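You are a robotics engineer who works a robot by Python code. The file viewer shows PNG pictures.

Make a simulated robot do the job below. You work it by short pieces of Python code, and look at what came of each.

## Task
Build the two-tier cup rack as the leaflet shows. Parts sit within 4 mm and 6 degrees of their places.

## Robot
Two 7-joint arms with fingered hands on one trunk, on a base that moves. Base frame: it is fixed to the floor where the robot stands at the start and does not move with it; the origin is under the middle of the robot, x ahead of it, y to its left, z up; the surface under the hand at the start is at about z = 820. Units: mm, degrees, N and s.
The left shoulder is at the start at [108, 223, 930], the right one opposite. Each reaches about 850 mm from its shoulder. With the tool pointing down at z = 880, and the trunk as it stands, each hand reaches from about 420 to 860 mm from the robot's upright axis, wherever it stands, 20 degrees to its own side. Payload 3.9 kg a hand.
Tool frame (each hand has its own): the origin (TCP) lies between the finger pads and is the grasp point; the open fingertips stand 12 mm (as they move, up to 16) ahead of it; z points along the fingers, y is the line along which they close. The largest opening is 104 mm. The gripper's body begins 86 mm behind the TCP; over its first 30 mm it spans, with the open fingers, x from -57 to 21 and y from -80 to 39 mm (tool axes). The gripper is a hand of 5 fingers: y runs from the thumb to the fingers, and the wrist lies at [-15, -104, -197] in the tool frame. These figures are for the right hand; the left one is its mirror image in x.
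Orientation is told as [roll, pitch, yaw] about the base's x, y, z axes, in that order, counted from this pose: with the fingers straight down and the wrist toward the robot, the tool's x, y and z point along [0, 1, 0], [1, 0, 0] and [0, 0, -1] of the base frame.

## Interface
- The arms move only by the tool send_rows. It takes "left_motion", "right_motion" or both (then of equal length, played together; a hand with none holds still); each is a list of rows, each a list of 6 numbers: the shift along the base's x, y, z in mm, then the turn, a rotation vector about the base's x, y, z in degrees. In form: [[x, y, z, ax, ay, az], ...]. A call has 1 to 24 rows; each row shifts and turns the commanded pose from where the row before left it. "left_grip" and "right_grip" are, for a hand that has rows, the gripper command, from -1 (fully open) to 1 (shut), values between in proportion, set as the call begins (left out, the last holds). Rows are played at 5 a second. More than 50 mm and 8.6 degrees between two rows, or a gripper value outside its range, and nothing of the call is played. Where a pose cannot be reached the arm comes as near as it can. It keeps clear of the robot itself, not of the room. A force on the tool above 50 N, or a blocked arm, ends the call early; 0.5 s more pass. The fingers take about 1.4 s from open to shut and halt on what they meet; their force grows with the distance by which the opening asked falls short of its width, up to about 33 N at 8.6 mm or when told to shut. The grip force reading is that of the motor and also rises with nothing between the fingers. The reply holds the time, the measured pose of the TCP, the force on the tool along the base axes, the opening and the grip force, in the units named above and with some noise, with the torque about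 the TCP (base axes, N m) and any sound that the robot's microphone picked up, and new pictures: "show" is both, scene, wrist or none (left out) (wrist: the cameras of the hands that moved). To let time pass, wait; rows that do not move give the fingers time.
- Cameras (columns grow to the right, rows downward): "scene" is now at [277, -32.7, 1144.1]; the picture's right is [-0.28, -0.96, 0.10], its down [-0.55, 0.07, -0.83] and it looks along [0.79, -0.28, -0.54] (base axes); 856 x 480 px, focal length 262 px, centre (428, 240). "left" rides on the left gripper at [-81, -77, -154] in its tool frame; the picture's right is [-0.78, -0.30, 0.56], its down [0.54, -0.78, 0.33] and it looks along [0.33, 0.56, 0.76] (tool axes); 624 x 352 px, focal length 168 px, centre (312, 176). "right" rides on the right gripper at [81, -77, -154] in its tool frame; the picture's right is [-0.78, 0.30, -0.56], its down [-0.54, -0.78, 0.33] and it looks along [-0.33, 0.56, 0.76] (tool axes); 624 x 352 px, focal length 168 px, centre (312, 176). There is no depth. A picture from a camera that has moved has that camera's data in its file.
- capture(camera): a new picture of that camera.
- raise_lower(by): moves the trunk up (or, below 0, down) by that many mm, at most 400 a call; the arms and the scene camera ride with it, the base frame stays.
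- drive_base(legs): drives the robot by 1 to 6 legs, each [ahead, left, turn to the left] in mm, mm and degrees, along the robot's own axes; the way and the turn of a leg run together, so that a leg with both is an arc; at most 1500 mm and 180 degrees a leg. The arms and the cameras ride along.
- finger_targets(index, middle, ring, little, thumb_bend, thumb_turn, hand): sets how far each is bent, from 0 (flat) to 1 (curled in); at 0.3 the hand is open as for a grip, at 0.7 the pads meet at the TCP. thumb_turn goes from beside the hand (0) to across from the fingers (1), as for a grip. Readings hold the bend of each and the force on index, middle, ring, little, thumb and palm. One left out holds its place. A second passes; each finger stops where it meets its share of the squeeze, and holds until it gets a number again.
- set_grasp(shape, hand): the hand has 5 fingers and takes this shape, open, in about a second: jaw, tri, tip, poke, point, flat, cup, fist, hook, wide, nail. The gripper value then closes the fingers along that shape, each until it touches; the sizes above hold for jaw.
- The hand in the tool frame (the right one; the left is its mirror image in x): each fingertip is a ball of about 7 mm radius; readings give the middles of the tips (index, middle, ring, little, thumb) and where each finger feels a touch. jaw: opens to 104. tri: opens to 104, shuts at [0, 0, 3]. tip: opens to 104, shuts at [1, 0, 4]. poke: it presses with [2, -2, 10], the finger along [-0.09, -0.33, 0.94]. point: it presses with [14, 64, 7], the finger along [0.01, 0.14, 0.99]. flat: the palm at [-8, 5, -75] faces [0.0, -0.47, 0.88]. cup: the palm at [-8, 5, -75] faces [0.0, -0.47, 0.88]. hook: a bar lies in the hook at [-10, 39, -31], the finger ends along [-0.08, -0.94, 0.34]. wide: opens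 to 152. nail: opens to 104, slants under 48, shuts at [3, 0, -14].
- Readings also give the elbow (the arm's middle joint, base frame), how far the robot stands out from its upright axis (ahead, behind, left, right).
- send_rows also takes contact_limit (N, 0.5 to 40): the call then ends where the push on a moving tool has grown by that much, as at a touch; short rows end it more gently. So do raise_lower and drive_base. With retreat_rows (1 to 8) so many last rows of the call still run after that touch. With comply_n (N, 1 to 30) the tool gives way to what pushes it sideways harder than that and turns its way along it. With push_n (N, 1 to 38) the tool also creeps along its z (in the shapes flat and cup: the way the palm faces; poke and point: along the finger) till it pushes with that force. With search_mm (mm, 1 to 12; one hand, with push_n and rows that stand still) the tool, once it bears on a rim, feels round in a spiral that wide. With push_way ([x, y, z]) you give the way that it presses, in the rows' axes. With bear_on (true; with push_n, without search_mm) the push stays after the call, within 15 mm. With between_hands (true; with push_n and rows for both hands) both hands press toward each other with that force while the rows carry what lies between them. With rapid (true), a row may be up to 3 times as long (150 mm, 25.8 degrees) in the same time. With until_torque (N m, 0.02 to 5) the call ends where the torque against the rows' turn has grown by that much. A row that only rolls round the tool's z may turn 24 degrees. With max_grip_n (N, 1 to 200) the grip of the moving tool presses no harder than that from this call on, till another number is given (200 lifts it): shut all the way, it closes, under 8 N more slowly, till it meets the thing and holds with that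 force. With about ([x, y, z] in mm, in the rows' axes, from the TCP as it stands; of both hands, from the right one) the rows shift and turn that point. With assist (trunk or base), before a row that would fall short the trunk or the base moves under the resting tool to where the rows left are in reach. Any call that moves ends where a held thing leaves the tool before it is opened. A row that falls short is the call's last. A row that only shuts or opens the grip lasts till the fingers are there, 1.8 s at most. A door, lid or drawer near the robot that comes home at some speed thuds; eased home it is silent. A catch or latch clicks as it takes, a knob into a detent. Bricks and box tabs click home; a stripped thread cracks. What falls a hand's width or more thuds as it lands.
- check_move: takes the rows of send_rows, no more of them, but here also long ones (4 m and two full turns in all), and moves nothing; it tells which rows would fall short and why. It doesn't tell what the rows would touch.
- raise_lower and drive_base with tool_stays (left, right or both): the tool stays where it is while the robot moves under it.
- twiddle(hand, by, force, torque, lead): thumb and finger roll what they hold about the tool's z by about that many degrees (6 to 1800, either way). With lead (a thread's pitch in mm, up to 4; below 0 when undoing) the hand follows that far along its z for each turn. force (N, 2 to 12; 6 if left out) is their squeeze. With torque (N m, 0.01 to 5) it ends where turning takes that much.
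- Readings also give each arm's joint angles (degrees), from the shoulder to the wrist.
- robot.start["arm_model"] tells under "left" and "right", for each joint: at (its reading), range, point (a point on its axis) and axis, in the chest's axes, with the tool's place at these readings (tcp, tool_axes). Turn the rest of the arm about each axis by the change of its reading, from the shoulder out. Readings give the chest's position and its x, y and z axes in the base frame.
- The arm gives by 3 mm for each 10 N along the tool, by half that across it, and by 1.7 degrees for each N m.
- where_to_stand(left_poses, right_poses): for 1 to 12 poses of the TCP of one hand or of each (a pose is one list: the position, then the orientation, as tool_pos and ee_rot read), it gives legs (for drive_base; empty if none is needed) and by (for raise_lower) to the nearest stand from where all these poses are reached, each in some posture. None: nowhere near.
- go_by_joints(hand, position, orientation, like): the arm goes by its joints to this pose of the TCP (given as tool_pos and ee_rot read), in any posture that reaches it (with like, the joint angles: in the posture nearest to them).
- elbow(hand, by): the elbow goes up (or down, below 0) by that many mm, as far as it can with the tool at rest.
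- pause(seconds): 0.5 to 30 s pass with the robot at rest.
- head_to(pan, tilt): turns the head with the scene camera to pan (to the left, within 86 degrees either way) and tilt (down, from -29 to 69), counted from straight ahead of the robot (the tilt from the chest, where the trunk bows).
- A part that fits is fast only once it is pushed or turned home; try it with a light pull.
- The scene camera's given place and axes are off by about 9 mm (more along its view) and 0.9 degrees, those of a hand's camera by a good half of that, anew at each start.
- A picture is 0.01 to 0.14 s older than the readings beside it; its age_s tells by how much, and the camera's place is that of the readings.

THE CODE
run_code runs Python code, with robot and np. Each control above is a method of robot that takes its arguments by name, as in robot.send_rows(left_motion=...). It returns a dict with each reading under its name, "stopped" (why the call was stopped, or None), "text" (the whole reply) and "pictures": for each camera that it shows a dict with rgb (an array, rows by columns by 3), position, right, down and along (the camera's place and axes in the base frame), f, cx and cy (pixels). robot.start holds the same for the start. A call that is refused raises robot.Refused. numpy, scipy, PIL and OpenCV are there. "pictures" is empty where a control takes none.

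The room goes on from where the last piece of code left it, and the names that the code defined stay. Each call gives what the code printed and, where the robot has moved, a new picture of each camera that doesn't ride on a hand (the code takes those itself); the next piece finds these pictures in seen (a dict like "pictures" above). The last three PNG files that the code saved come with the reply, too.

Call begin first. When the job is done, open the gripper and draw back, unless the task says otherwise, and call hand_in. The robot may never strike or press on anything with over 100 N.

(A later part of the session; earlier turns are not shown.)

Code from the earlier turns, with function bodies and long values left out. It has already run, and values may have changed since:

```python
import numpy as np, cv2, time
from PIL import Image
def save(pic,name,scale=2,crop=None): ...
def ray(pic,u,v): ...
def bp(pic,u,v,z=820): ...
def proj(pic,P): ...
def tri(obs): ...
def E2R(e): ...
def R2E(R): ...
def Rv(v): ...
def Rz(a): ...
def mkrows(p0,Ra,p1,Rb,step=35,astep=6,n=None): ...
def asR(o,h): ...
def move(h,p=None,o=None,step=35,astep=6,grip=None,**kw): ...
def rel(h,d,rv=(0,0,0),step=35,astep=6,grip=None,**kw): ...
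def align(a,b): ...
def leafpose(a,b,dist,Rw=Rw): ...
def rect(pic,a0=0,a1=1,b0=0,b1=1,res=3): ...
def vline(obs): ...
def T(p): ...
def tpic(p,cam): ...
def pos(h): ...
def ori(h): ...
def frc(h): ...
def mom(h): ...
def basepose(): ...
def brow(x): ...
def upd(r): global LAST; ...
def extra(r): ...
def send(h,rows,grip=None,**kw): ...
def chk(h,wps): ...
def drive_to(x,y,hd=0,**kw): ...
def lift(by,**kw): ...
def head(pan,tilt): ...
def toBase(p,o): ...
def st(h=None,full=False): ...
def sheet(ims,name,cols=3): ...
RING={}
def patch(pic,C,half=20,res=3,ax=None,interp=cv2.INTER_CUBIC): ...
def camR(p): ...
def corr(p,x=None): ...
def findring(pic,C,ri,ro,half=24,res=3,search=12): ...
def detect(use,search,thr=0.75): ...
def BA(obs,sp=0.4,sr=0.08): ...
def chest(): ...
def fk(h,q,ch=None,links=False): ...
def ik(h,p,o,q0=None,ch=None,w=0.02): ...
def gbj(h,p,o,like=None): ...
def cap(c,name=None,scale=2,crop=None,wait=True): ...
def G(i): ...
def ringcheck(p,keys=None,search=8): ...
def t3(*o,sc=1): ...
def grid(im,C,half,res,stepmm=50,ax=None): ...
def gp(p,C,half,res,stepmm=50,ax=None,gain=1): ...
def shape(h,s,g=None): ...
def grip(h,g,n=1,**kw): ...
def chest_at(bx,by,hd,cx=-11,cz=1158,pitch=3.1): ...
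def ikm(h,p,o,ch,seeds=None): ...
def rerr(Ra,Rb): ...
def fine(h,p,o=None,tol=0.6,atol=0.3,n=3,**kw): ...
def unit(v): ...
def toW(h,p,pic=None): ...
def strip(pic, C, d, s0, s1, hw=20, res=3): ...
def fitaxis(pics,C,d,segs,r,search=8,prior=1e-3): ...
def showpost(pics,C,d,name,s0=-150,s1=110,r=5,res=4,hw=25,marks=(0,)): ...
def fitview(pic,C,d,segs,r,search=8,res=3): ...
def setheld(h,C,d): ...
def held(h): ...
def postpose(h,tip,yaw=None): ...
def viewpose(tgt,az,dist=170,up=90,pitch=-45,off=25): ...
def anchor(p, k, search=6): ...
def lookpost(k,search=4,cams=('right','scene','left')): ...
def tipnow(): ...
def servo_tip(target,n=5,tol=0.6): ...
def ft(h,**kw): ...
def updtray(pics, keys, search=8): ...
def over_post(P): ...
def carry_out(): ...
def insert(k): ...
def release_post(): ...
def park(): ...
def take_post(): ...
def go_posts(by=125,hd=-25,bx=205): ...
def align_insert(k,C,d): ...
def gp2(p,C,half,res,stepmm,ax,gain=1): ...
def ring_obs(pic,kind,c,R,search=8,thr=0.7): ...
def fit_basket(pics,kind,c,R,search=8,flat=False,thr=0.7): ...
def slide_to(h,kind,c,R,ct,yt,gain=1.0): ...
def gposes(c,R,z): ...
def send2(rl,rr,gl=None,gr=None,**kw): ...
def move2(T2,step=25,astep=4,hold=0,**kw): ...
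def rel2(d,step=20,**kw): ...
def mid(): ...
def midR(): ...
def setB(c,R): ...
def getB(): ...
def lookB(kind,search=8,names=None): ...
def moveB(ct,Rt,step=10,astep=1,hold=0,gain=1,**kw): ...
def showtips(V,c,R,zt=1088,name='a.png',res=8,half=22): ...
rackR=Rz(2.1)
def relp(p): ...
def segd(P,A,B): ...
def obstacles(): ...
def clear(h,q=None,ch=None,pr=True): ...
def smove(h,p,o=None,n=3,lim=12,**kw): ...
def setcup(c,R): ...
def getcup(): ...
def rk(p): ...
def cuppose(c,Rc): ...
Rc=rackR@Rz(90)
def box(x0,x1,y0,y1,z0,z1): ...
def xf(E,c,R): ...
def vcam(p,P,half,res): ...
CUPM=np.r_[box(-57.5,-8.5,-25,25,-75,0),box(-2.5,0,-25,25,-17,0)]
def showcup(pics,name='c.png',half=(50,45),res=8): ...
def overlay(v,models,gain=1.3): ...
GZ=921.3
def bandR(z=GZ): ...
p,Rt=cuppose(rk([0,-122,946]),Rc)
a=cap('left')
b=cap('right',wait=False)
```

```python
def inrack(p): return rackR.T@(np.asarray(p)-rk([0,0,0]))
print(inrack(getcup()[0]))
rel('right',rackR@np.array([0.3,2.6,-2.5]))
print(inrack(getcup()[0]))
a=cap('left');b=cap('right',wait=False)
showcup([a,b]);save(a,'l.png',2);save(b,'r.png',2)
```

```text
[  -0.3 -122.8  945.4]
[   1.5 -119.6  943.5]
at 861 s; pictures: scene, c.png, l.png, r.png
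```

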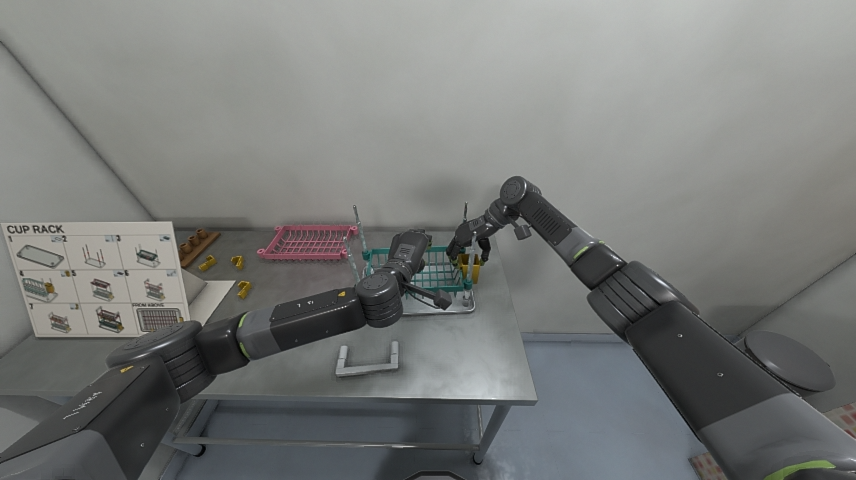

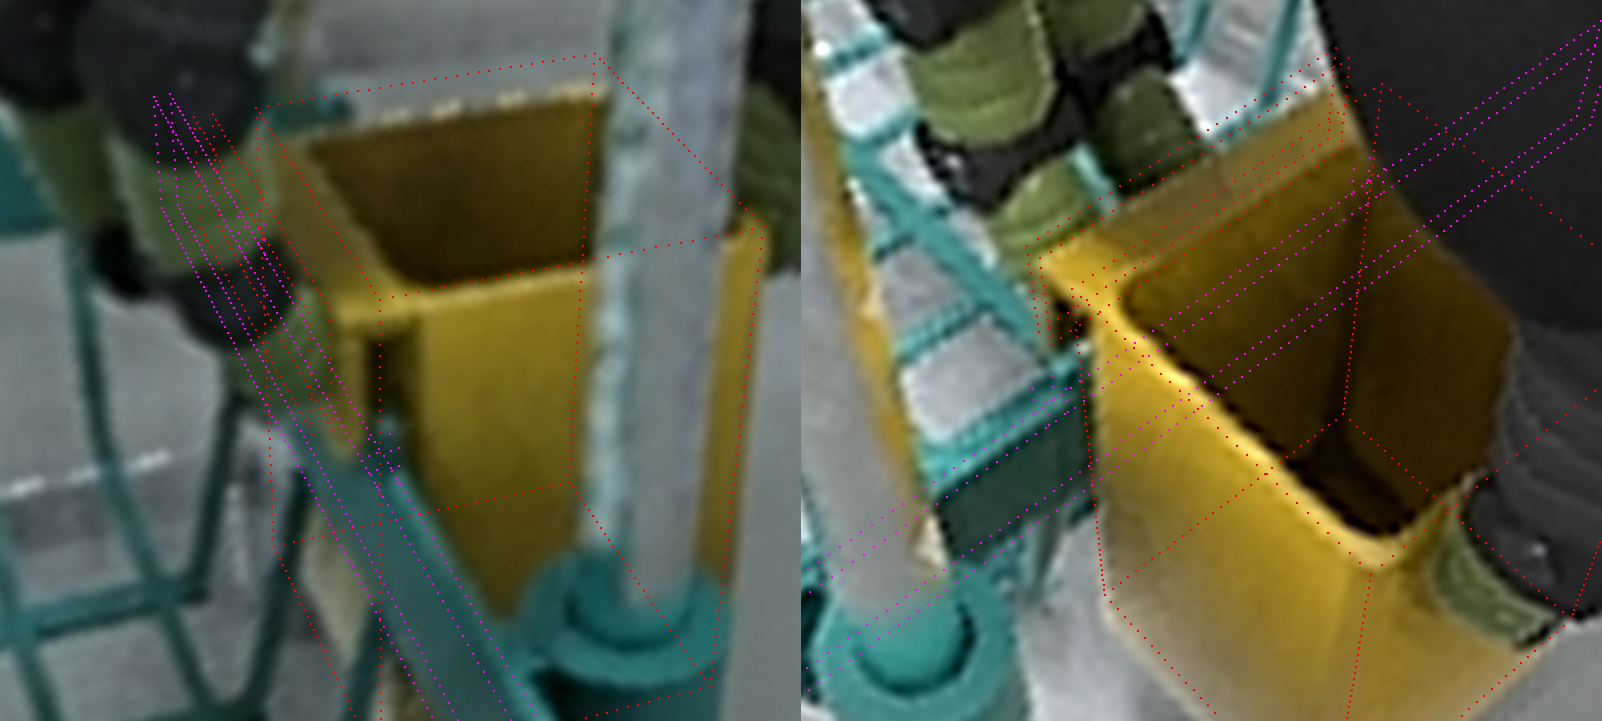

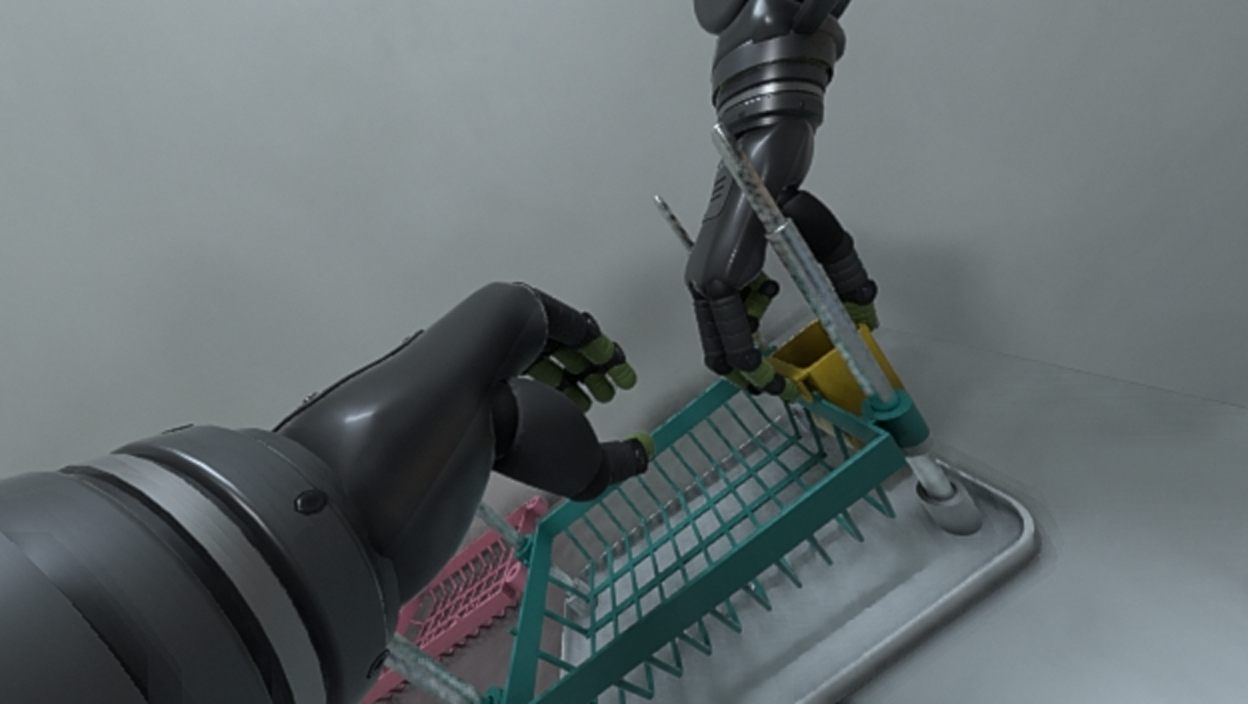

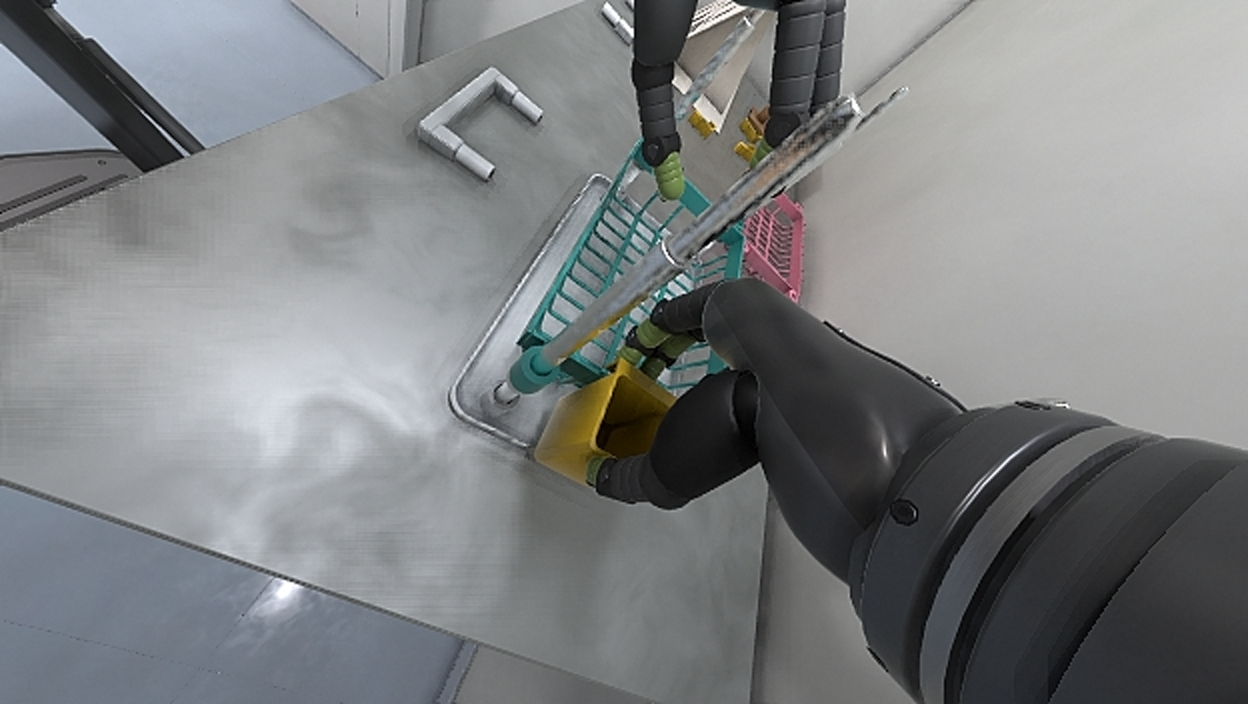

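```python
for i in range(3):
    r=rel('right',rackR@np.array([-0.4 if i==0 else 0,0,-4]),step=2,contact_limit=2.5)
    print(inrack(getcup()[0]),r['stopped'],frc('right'))
    if r['stopped']: break
a=cap('left');b=cap('right',wait=False)
showcup([a,b]);st('right')
```

```text
[  -0.1 -120.5  940.1] None [-0.1 -0.6  0.3]
[   1.  -118.4  935.8] None [-0.5 -0.8  0.8]
[   1.4 -119.8  931.3] None [0.2 0.9 0.5]
right pos [ 775.9 -510.3  926.6] rot [-0.3 -0.1 91.7] F [ 0.7 -0.9  0.1] M [-0.02, 0.02, 0.03] w 48.6 gf 14.5 ff [6.9, 7.3, 0.1, 0.1, 14.6, 0.1] J [ 66.  14. -51.  42.  86. -81. -74.] elb [ 501. -702. 1130.]
at 864 s; pictures: scene, c.png
```

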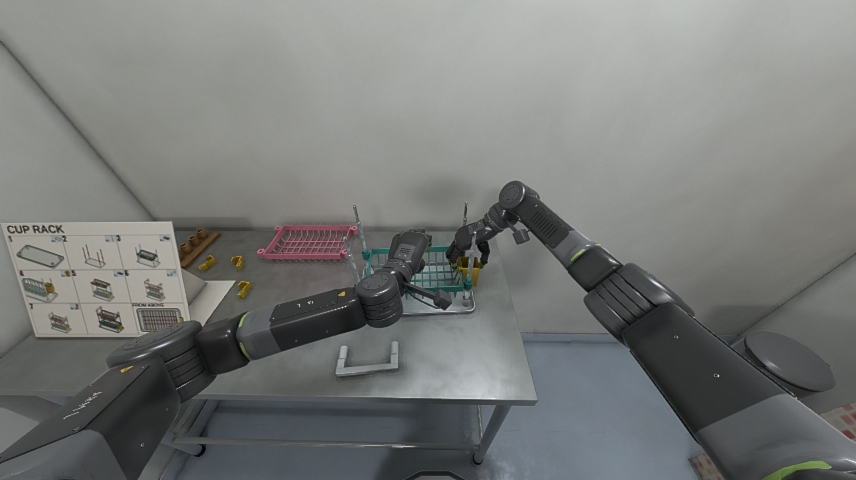

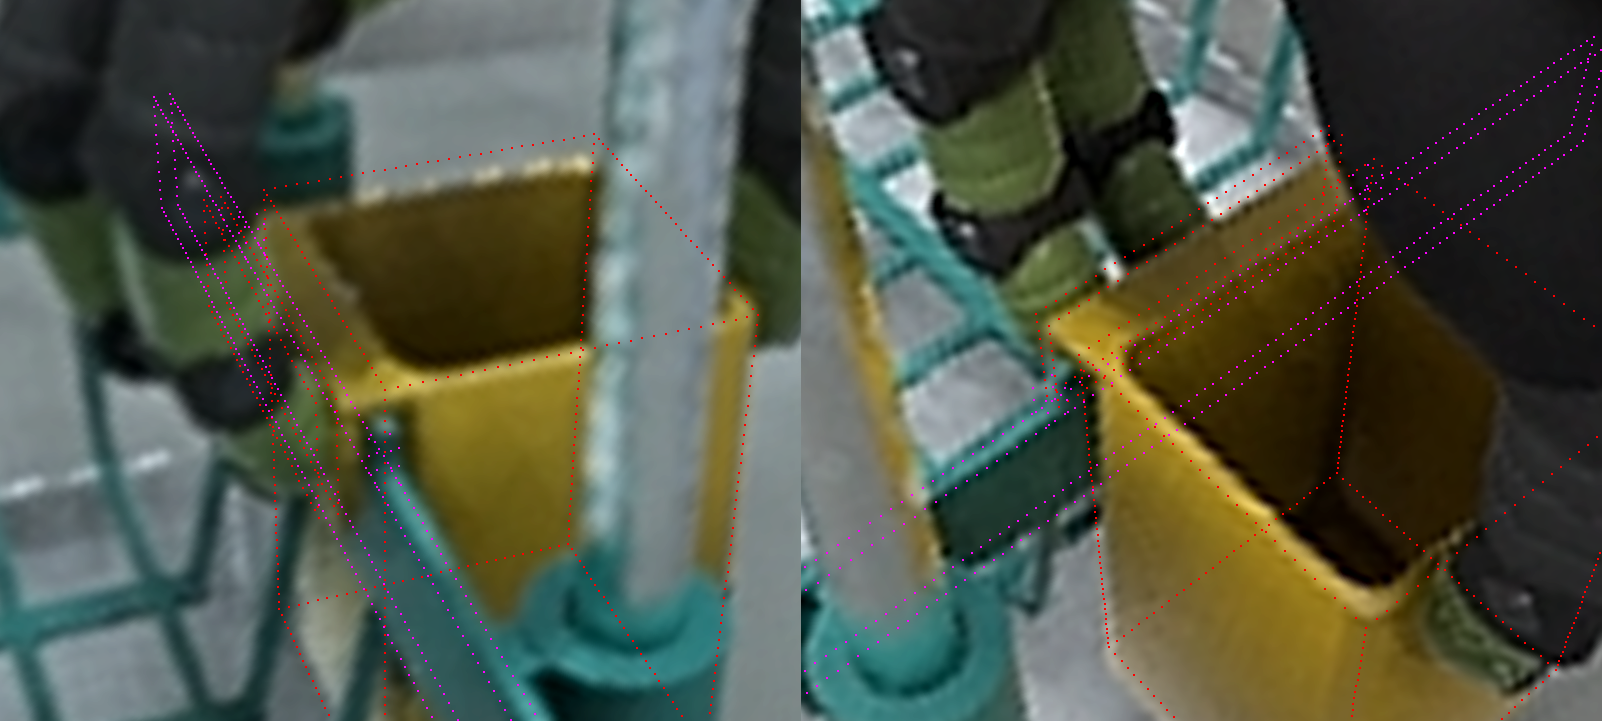

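```python
r=rel('right',rackR@np.array([-0.8,0,-11]),step=1.5,contact_limit=3)
print(inrack(getcup()[0]),r['stopped'],frc('right'));print(r['text'][:600])
a=cap('left');b=cap('right',wait=False)
showcup([a,b]);st('right')
```

```text
>> stopped in row 7 (right hand): the force on the tool changed by as much as was asked; the commanded pose now lies on the row's line, as far along as the tool got
STOP stopped in row 7 (right hand): the force on the tool changed by as much as was asked; the commanded pose now lies on the row's line, as far along as the tool got
[  -0.1 -119.6  927.5] stopped in row 7 (right hand): the force on the tool changed by as much as was asked; the commanded pose now lies on the row's line, as far along as the tool got [0.4 0.  1.8]
time_s: 865.9
left_tool_pos: [577.6, -609.4, 1002.6]
left_ee_rot: [0.1, -39.9, -33.8]
left_force: [0.3, -0.2, -0.1]
left_moment: [0.01, 0.03, -0.03]
left_grip_width: 26.3
left_finger_force: 0.0
left_shape: jaw
left_bend: [0.6, 0.6, 0.61, 0.6, 0.6, 1.0]
left_finger forces: [0.0, 0.1, 0.1, 0.0, 0.0, 0.1]
left_fingertips: [[-5.7, 19.5, 4.2], [11.5, 19.8, 4.0], [27.2, 19.6, -0.3], [43.2, 22.8, -11.2], [-0.8, -21.1, 3.4]]
left_joint angles: [54.2, 30.8, -77.0, 108.3, -14.0, -59.4, 78.3]
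left_elbow: [401.4, -177.0, 1083.2]
right_tool_pos: [572.6, -729.6, 922.9]
right_ee_rot: [-0.4, 0.0, 73.4]
right_
right pos [ 774.5 -510.2  922.9] rot [-0.3 -0.1 91.8] F [ 0.3 -0.8  1.4] M [0.01, 0.01, 0.08] w 49.0 gf 13.9 ff [6.4, 8.3, 0.0, 0.0, 14.7, 0.1] J [ 65.  14. -51.  42.  85. -80. -75.] elb [ 498. -700. 1126.]
at 866 s; pictures: scene, c.png
```

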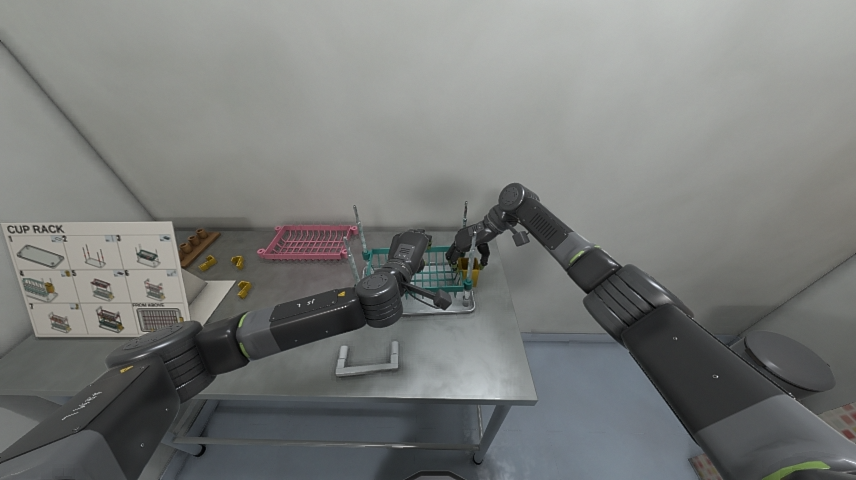

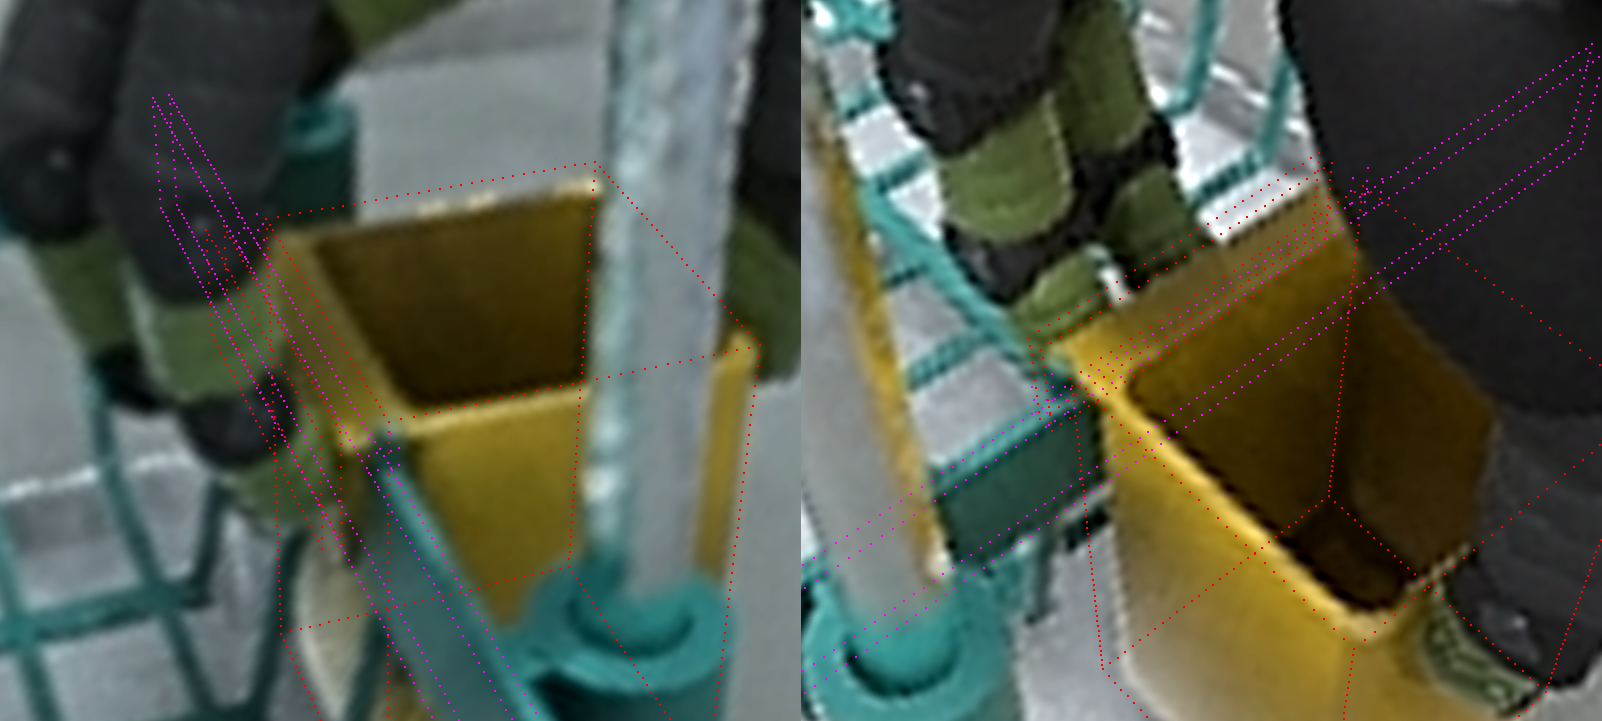

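```python
r=rel('right',[0,0,-4],step=1,contact_limit=4)
print(inrack(getcup()[0]),r['stopped'],frc('right'));print([l for l in r['text'].split('\n') if 'sound' in l.lower()])
a=cap('left');b=cap('right',wait=False);s=cap('scene',wait=False)
vs=[vcam(p,rk([-15,-128,920]),(35,30),11) for p in [a,b]]
sheet([overlay(v,[]) for v in vs],'c.png',2);st('right')
```

```text
>> stopped in row 4 (right hand): the force on the tool changed by as much as was asked; the commanded pose now lies on the row's line, as far along as the tool got
STOP stopped in row 4 (right hand): the force on the tool changed by as much as was asked; the commanded pose now lies on the row's line, as far along as the tool got
[   0.2 -119.6  927.1] stopped in row 4 (right hand): the force on the tool changed by as much as was asked; the commanded pose now lies on the row's line, as far along as the tool got [-0.2  0.6  0.7]
[]
right pos [ 774.3 -510.5  922.4] rot [-0.3 -0.1 91.7] F [0.5 1.2 1.4] M [0.02, -0.05, 0.03] w 49.8 gf 14.6 ff [7.0, 8.8, 0.0, 0.0, 14.6, 0.0] J [ 65.  14. -51.  43.  85. -80. -75.] elb [ 498. -703. 1124.]
at 868 s; pictures: scene, c.png
```

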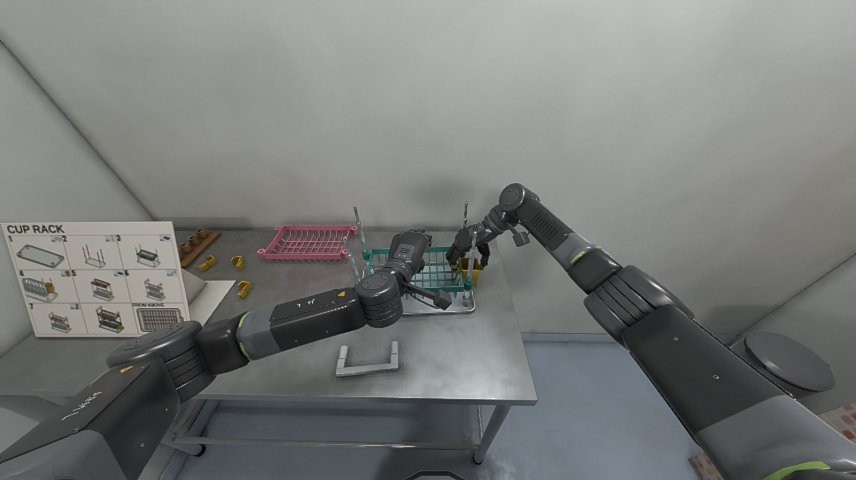

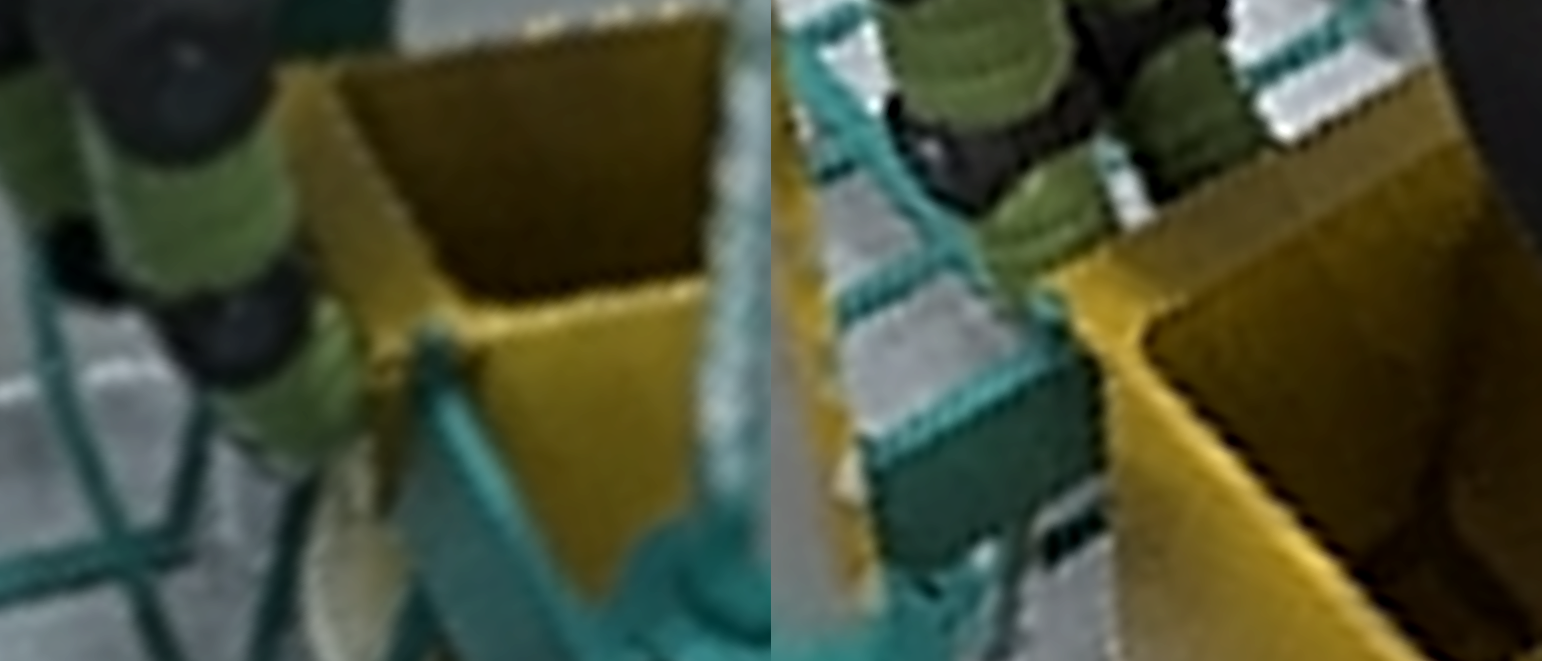

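```python
r=grip('right',-0.15,3);st('right')
r=grip('right',-0.45,3);st('right',True)
print([l for l in r['text'].split('\n') if 'sound' in l.lower()])
r=rel('right',[0,0,40],step=8,contact_limit=3);clear('right')
a=cap('left');b=cap('right',wait=False)
vs=[vcam(p,rk([0,-135,915]),(50,45),8) for p in [a,b]]
sheet([overlay(v,[]) for v in vs],'c.png',2);st('right')
```

```text
right pos [ 774.4 -511.4  921.1] rot [-0.3  0.  91.7] F [ 0.1  0.  -0.4] M [-0.02, 0.02, 0.02] w 60.9 gf 0.0 ff [0.1, 0.0, 0.0, 0.0, 0.3, 0.0] J [ 65.  14. -51.  43.  85. -80. -75.] elb [ 500. -699. 1124.]
right pos [ 774.4 -511.1  921.2] rot [-0.3  0.  91.7] F [-0.   0.1  0.2] M [-0.01, -0.0, -0.02] w 76.4 gf 0.1 ff [0.0, 0.0, 0.0, 0.0, 0.0, 0.0] J [ 65.  14. -51.  43.  85. -80. -75.] elb [ 500. -699. 1124.]
   tips [[8.9, 45.4, 4.4], [-9.2, 45.2, 3.8], [-25.3, -6.5, -55.0], [-36.3, -7.9, -62.3], [-0.3, -46.2, 2.6]] bend [0.41, 0.41, 0.95, 0.96, 0.4, 0.99] []
[]
right clear [('posts', 'hand', 20), ('leaf', 'hand', 684), ('wallL', 'hand', 1139), ('wallB', 'fore2', 249)]
right pos [ 773.9 -510.5  961.5] rot [-0.3  0.  91.7] F [ 0.5 -0.  -0.2] M [0.03, -0.04, -0.01] w 76.4 gf 0.1 ff [0.1, 0.0, 0.0, 0.0, 0.0, 0.0] J [ 67.  15. -50.  46.  85. -84. -70.] elb [ 499. -709. 1136.]
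at 874 s; pictures: scene, c.png
```

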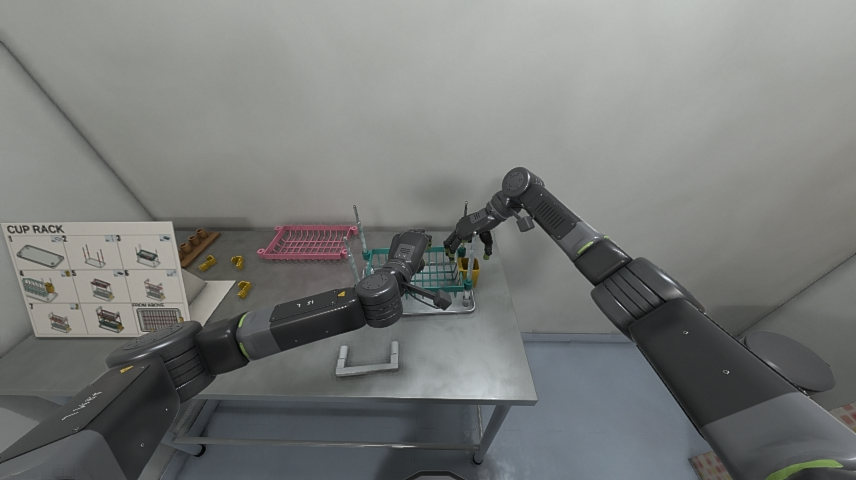

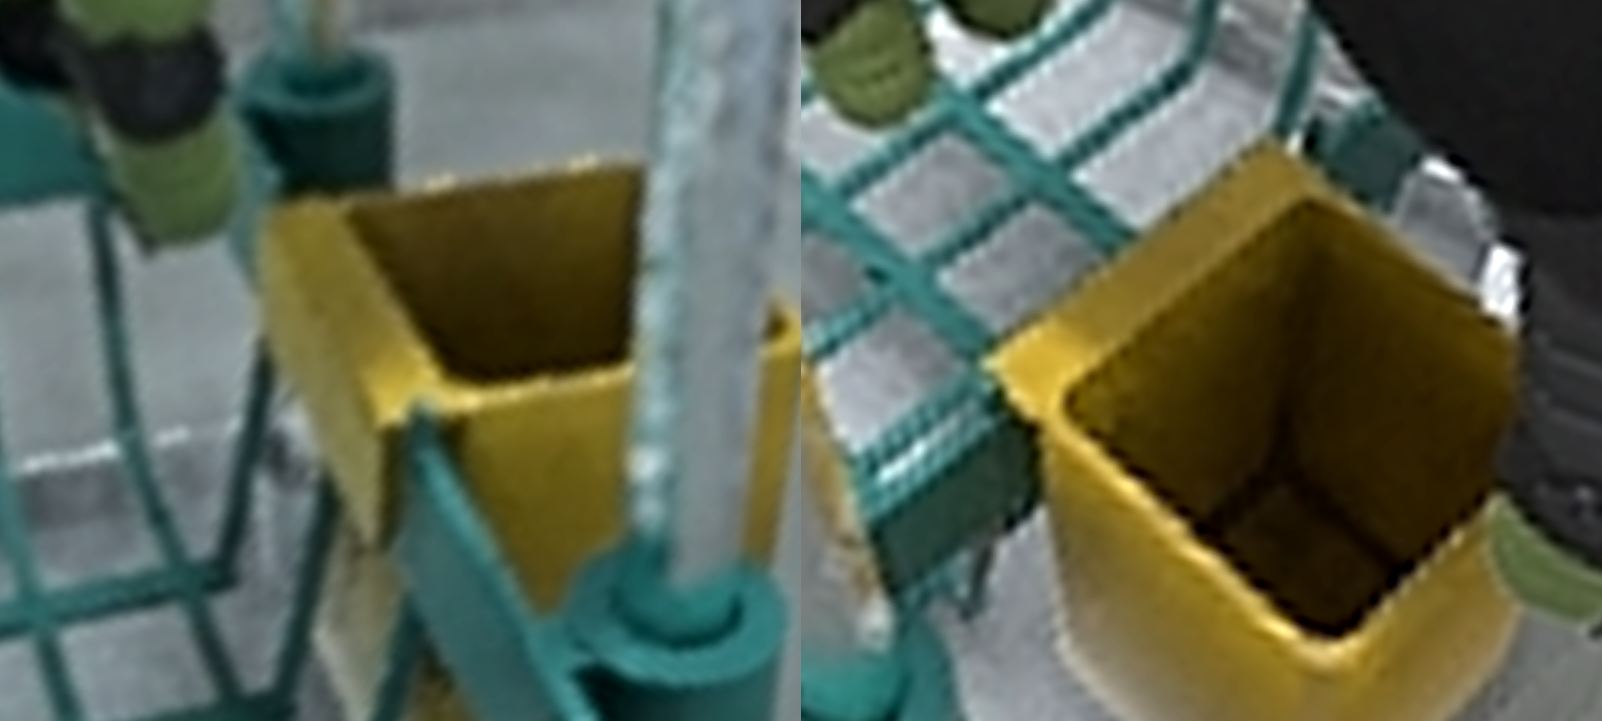

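```python
def tv(vs,*uv):
    return tri(*[(v,u,w) for v,(u,w) in zip(vs,uv)])
try:
    for uv in [((382,428),(187,362)),((268,212),(470,143))]:
        P=tv(vs,*uv);print(P)
except Exception as e: print(e)
```

```text
tri() takes 1 positional argument but 2 were given
at 874 s; pictures: none, as the robot has not moved
```

```python
def tv(vs,*uv):
    return tri([(v,u,w) for v,(u,w) in zip(vs,uv) ])
for uv in [((382,428),(187,362)),((268,212),(470,143))]:
    P,e=tv(vs,*uv);print(inrack(P),e)
# nub tip near, ring centre FR
P,e=tv(vs,(421,410),(200,385));print('nub',inrack(P),e)
print(inrack(bp(vs[1],522,668,922)),inrack(bp(vs[1],715,335,922)))
```

```text
[ -24.1 -123.5  925.4] [1.5 1.5]
[  23.3 -124.   926.4] [1.1 1.1]
nub [ -25.6 -127.8  927.6] [1.1 1.1]
[ -22.  -176.1  922. ] [  26.6 -162.5  922. ]
at 874 s; pictures: none, as the robot has not moved
```

```python
ok=smove('right',[774,-590,985],None,4,lim=8)
if ok: ok=smove('right',[740,-620,1120],None,3)
ok=smove('left',[690,-385,1060],[0,-38,-15],3) and smove('left',[620,-290,1130],[0,-35,-15],3)
st()
```

```text
ok [ 773.3 -588.4  984. ] ('posts', 'hand', 69)
ok [ 740.6 -618.2 1119.8] ('posts', 'hand', 135)
ok [ 691.2 -384.9 1060.4] ('posts', 'hand', 117)
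ok [ 621.  -289.7 1130. ] ('posts', 'hand', 149)
left pos [ 621.  -289.7 1130. ] rot [ -0.1 -34.7 -15.1] F [ 0.8 -0.4 -0.5] M [0.03, 0.02, 0.0] w 26.3 gf 0.1 ff [0.0, 0.0, 0.0, 0.1, 0.1, 0.0] J [ 63.  56. -65. 144.  16. -74.  70.] elb [ 381.   64. 1168.]
right pos [ 739.2 -617.3 1119.5] rot [-0.2  0.  92. ] F [0.9 0.8 0.1] M [0.0, 0.0, -0.05] w 76.4 gf 0.0 ff [0.0, 0.0, 0.1, 0.1, 0.0, 0.0] J [  76.   30.  -44.   61.   94. -101.  -62.] elb [ 486. -794. 1195.]
at 885 s; pictures: scene
```

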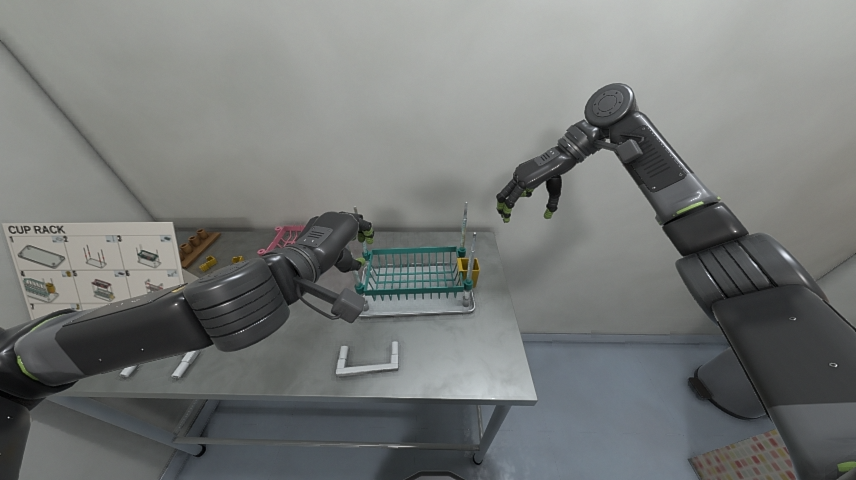

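```python
print(chest(),RING if not isinstance(RING,dict) else {k:(v if np.size(v)<10 else type(v)) for k,v in RING.items()})
```

```text
(array([ 163.5, -416.5, 1250.9]), array([[ 1., -0.,  0.],
       [ 0.,  1.,  0.],
       [-0., -0.,  1.]])) {'tFL': array([ 712. , -223.5,  851.7]), 'tBL': array([ 835.5, -219. ,  851.7]), 'tBR': array([ 846.5, -503. ,  851.7]), 'tFR': array([ 723. , -507.8,  851.7]), 'gFL': array([569. ,  88.5, 884.4]), 'gFR': array([534.5, -31.1, 886.4]), 'gBL': array([842.7,  11.7, 884.4]), 'gBR': array([ 809.5, -107.7,  884.6]), 'pFL': array([912.3, 155.2, 862.3]), 'pBL': array([1035.9,  152.8,  862.9]), 'pFR': array([ 907.7, -128.6,  862.5]), 'pBR': array([1031.8, -130.8,  862.5])}
at 885 s; pictures: none, as the robot has not moved
```

```python
move('right',[620,-670,1210],[0,-25,30]);shape('right','jaw',0.4)
move('left',[660,-190,1150],[0,-15,0])
clear('left');clear('right')
drive_to(190,-210,0)
clear('left');clear('right')
head(15,42)
chk('left',[([800,12,1050],[0,0,0]),([894,12,920],[0,0,-1]),([894,12,855],[0,0,-1]),([700,-20,855],[0,0,-1]),([620,-20,855],[0,0,-1]),([540,-10,855],[0,0,-1])]);st()
```

```text
left clear [('posts', 'hand', 136), ('leaf', 'fore', 366), ('wallL', 'fore', 517), ('wallB', 'hand', 422)]
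right clear [('posts', 'hand', 274), ('leaf', 'hand', 912), ('wallL', 'upper', 1237), ('wallB', 'hand', 464)]
base [ 191.9 -207.1    0.1]
left clear [('posts', 'hand', 272), ('leaf', 'hand', 229), ('wallL', 'fore', 303), ('wallB', 'hand', 420)]
right clear [('posts', 'hand', 203), ('leaf', 'hand', 711), ('wallL', 'upper', 1023), ('wallB', 'hand', 463)]
every row is in reach
left pos [ 661.9   22.1 1148.1] rot [  0.2 -15.   -0.3] F [ 0.9 -0.   0.7] M [-0.01, -0.01, -0.02] w 26.3 gf 0.0 ff [0.0, 0.0, 0.0, 0.0, 0.0, 0.1] J [ 75.  59. -58. 128.  48. -84.  60.] elb [ 378.  292. 1213.]
right pos [ 621.6 -458.6 1208.6] rot [ -0.2 -25.2  29.7] F [0.3 0.3 0.2] M [-0.0, -0.02, -0.01] w 31.8 gf 0.1 ff [0.0, 0.1, 0.0, 0.0, 0.0, 0.0] J [ 44.  75. -17. 128.  79. -59.  19.] elb [ 280. -742. 1199.]
at 897 s; pictures: scene
```

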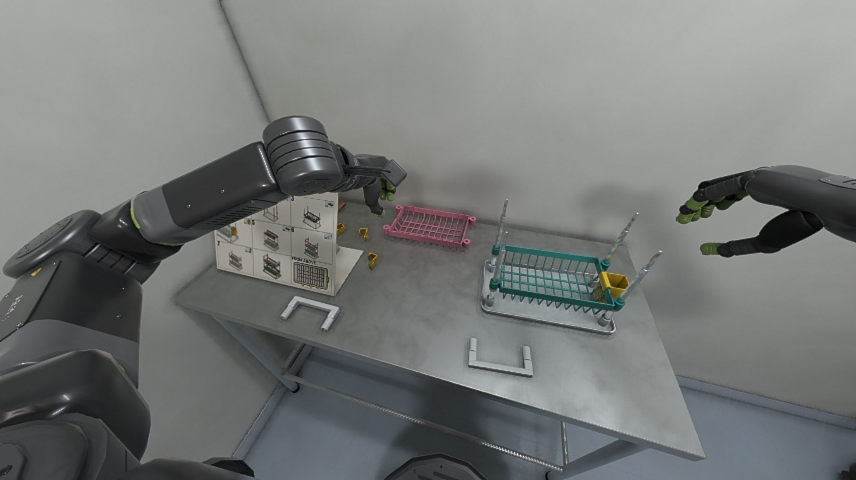

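```python
grip('left',0.3)
ok=smove('left',[820,12,1040],[0,0,-1],3,lim=30) and smove('left',[894,12,930],[0,0,-1],3,lim=30)
a=cap('left','l.png',2);s=cap('scene',wait=False)
cp,Rp=fit_basket([a,s],'p',np.array([972,12,862.5]),Rz(-1),8,flat=True)
Image.fromarray(gp(a,np.array([930,12,862.5]),(130,170),4,50,gain=1.3)).save('a.png')
st('left',True)
```

```text
ok [ 818.6   11.6 1039.7] ('leaf', 'hand', 145)
ok [895.2  13.7 930.4] ('leaf', 'fore2', 116)
basket [972.1  12.4 862.5] [-0.1  0.  -1. ] [('lFR', 0.4), ('lBR', 0.5), ('sFL', 0.4), ('sBL', 1.0), ('sFR', 0.5), ('sBR', 0.5)]
left pos [895.2  13.8 930.1] rot [-0.2  0.3 -1.2] F [ 0.1 -0.2  0.3] M [0.03, 0.02, 0.01] w 36.3 gf 0.0 ff [0.0, 0.1, 0.0, 0.0, 0.0, 0.0] J [ 70.  20. -66.  43.  52. -52.  22.] elb [ 496.  113. 1152.]
   tips [[-7.0, 25.3, 3.9], [11.0, 25.2, 4.2], [26.7, 26.5, -0.1], [43.4, 28.4, -13.0], [-0.7, -26.4, 3.5]] bend [0.57, 0.56, 0.56, 0.56, 0.57, 1.0] []
at 904 s; pictures: scene, l.png, a.png
```

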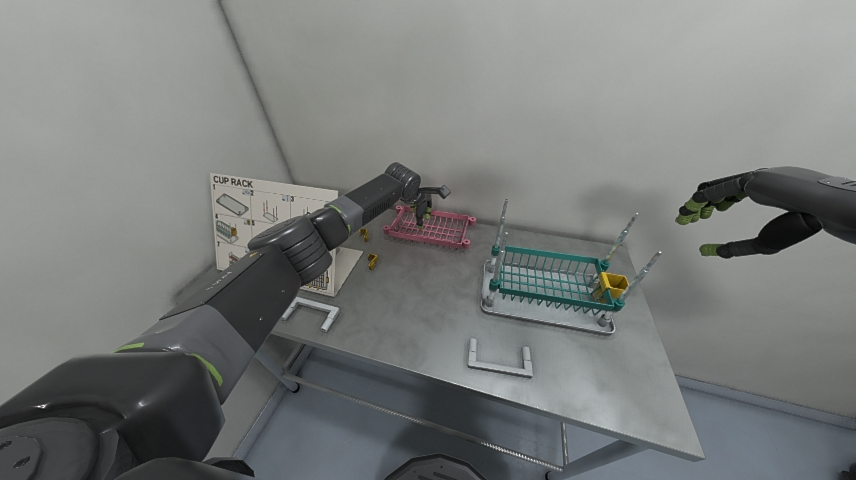

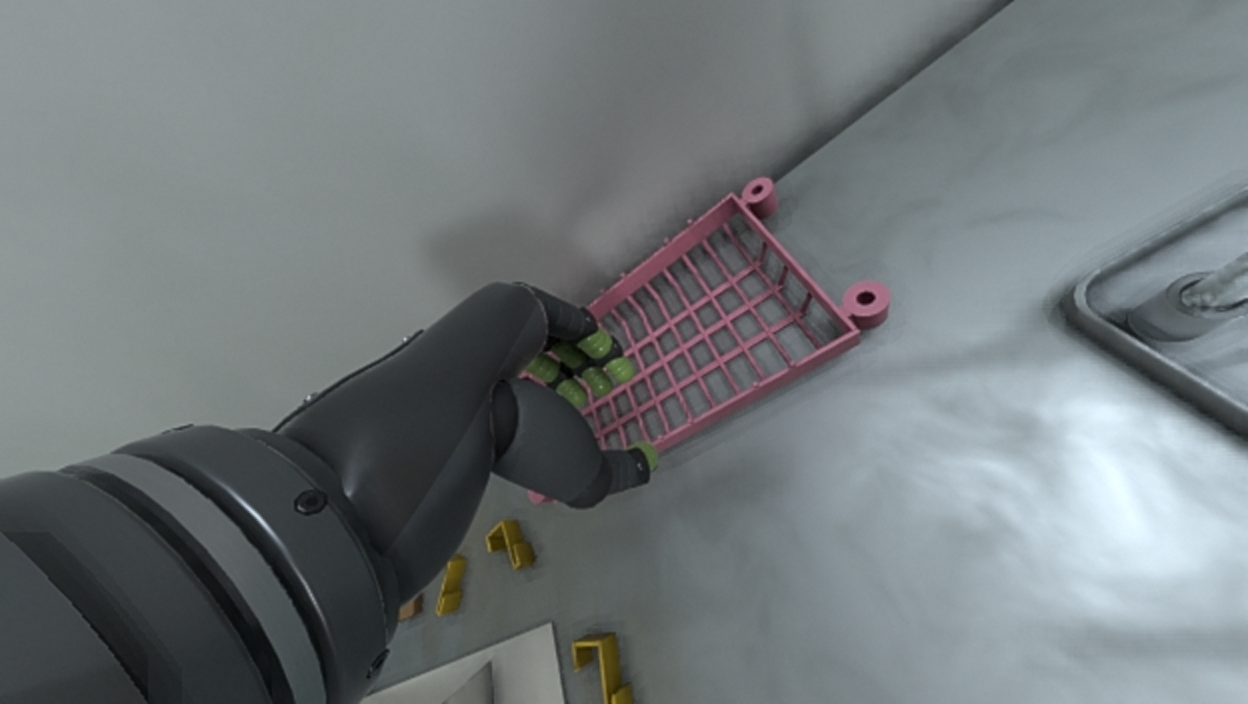

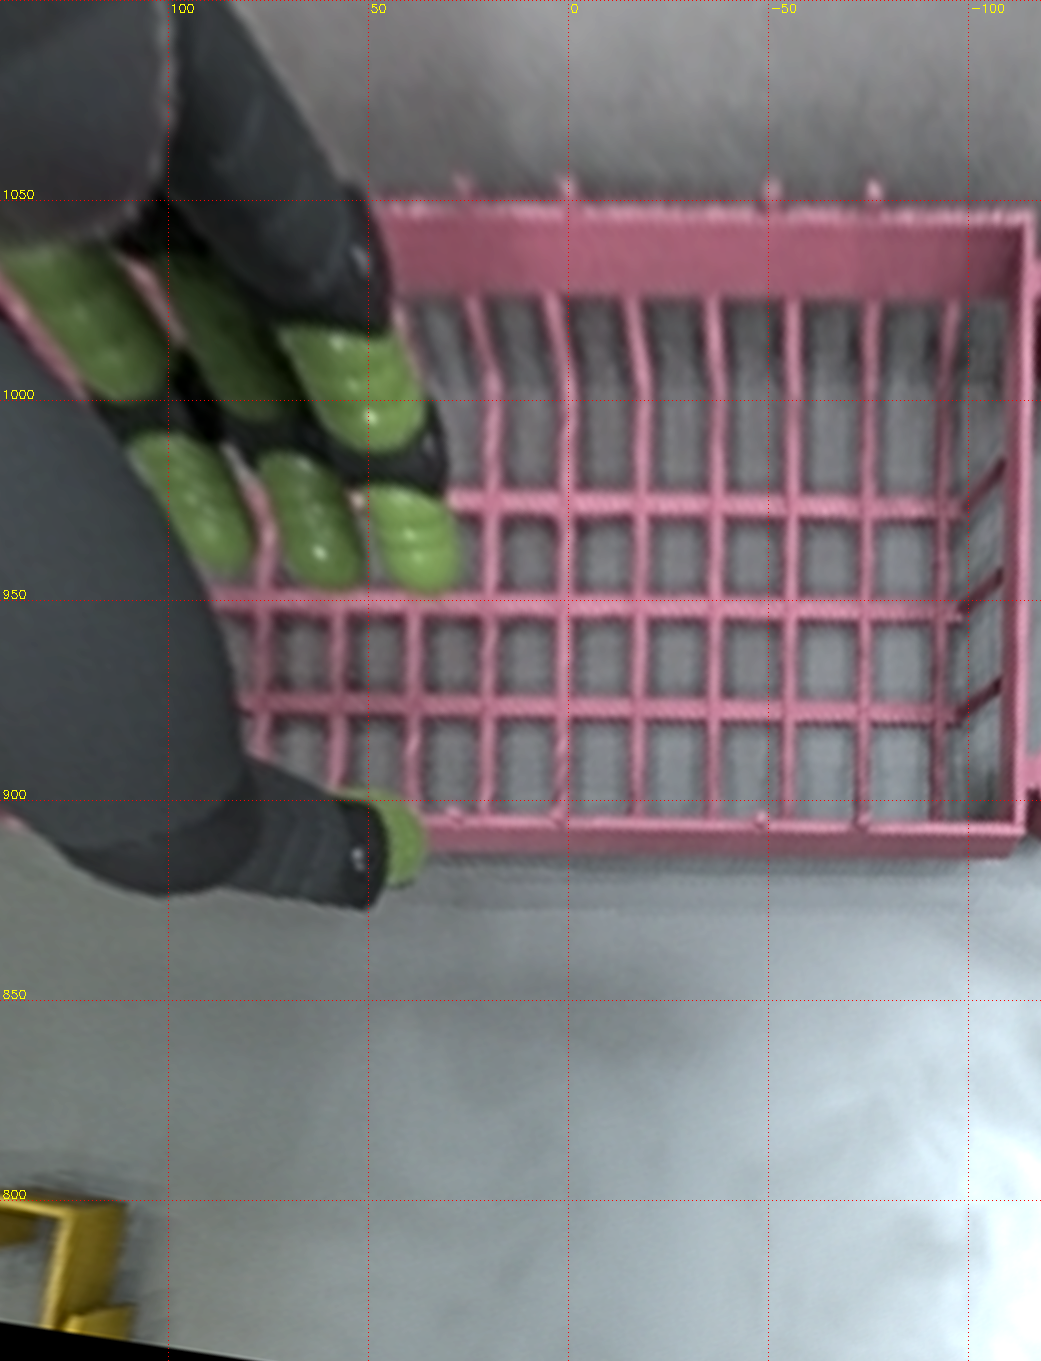

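```python
P=cp+Rp@[-76.6,0,0];P[2]=885
fine('left',P,[0,0,-1])
r=rel('left',[0,0,-29],step=5,contact_limit=3);st('left')
if not r['stopped']:
    grip('left',1,6,max_grip_n=25);st('left',True)
a=cap('left','l.png',2);s=cap('scene',wait=False)
cp,Rp=fit_basket([a,s],'p',cp,Rp,8,flat=True);clear('left')
```

```text
left pos [895.1  14.7 855.4] rot [ 0.2 -0.1 -1.2] F [-0.3 -0.2  0.1] M [-0.01, 0.01, 0.0] w 36.3 gf 0.0 ff [0.0, 0.0, 0.1, 0.0, 0.0, 0.0] J [ 66.  13. -64.  28.  52. -42.  16.] elb [ 499.   77. 1128.]
left pos [895.3  15.2 855.4] rot [ 0.2 -0.2 -1.2] F [-0.9 -0.1  0.8] M [-0.0, -0.02, 0.01] w 0.0 gf 25.2 ff [17.9, 5.8, 1.1, 0.1, 25.1, 0.0] J [ 66.  13. -64.  28.  51. -42.  17.] elb [ 499.   77. 1128.]
   tips [[-9.3, 6.4, 4.2], [12.0, 3.3, 2.9], [26.4, 0.0, -0.5], [43.8, 2.0, -11.8], [-2.2, -5.9, 2.4]] bend [0.7, 0.71, 0.72, 0.72, 0.71, 1.0] [('left_touch', [[-10.2, 3.1, 4.1], [10.6, -1.5, 2.9], [26.4, -4.7, -0.9], None, [-2.4, -1.4, 3.2]])]
basket [972.1  12.4 862.5] [-0.1  0.  -1. ] []
left clear [('posts', 'cam', 125), ('leaf', 'fore2', 114), ('wallL', 'fore', 521), ('wallB', 'hand', 162)]
at 912 s; pictures: scene, l.png
```

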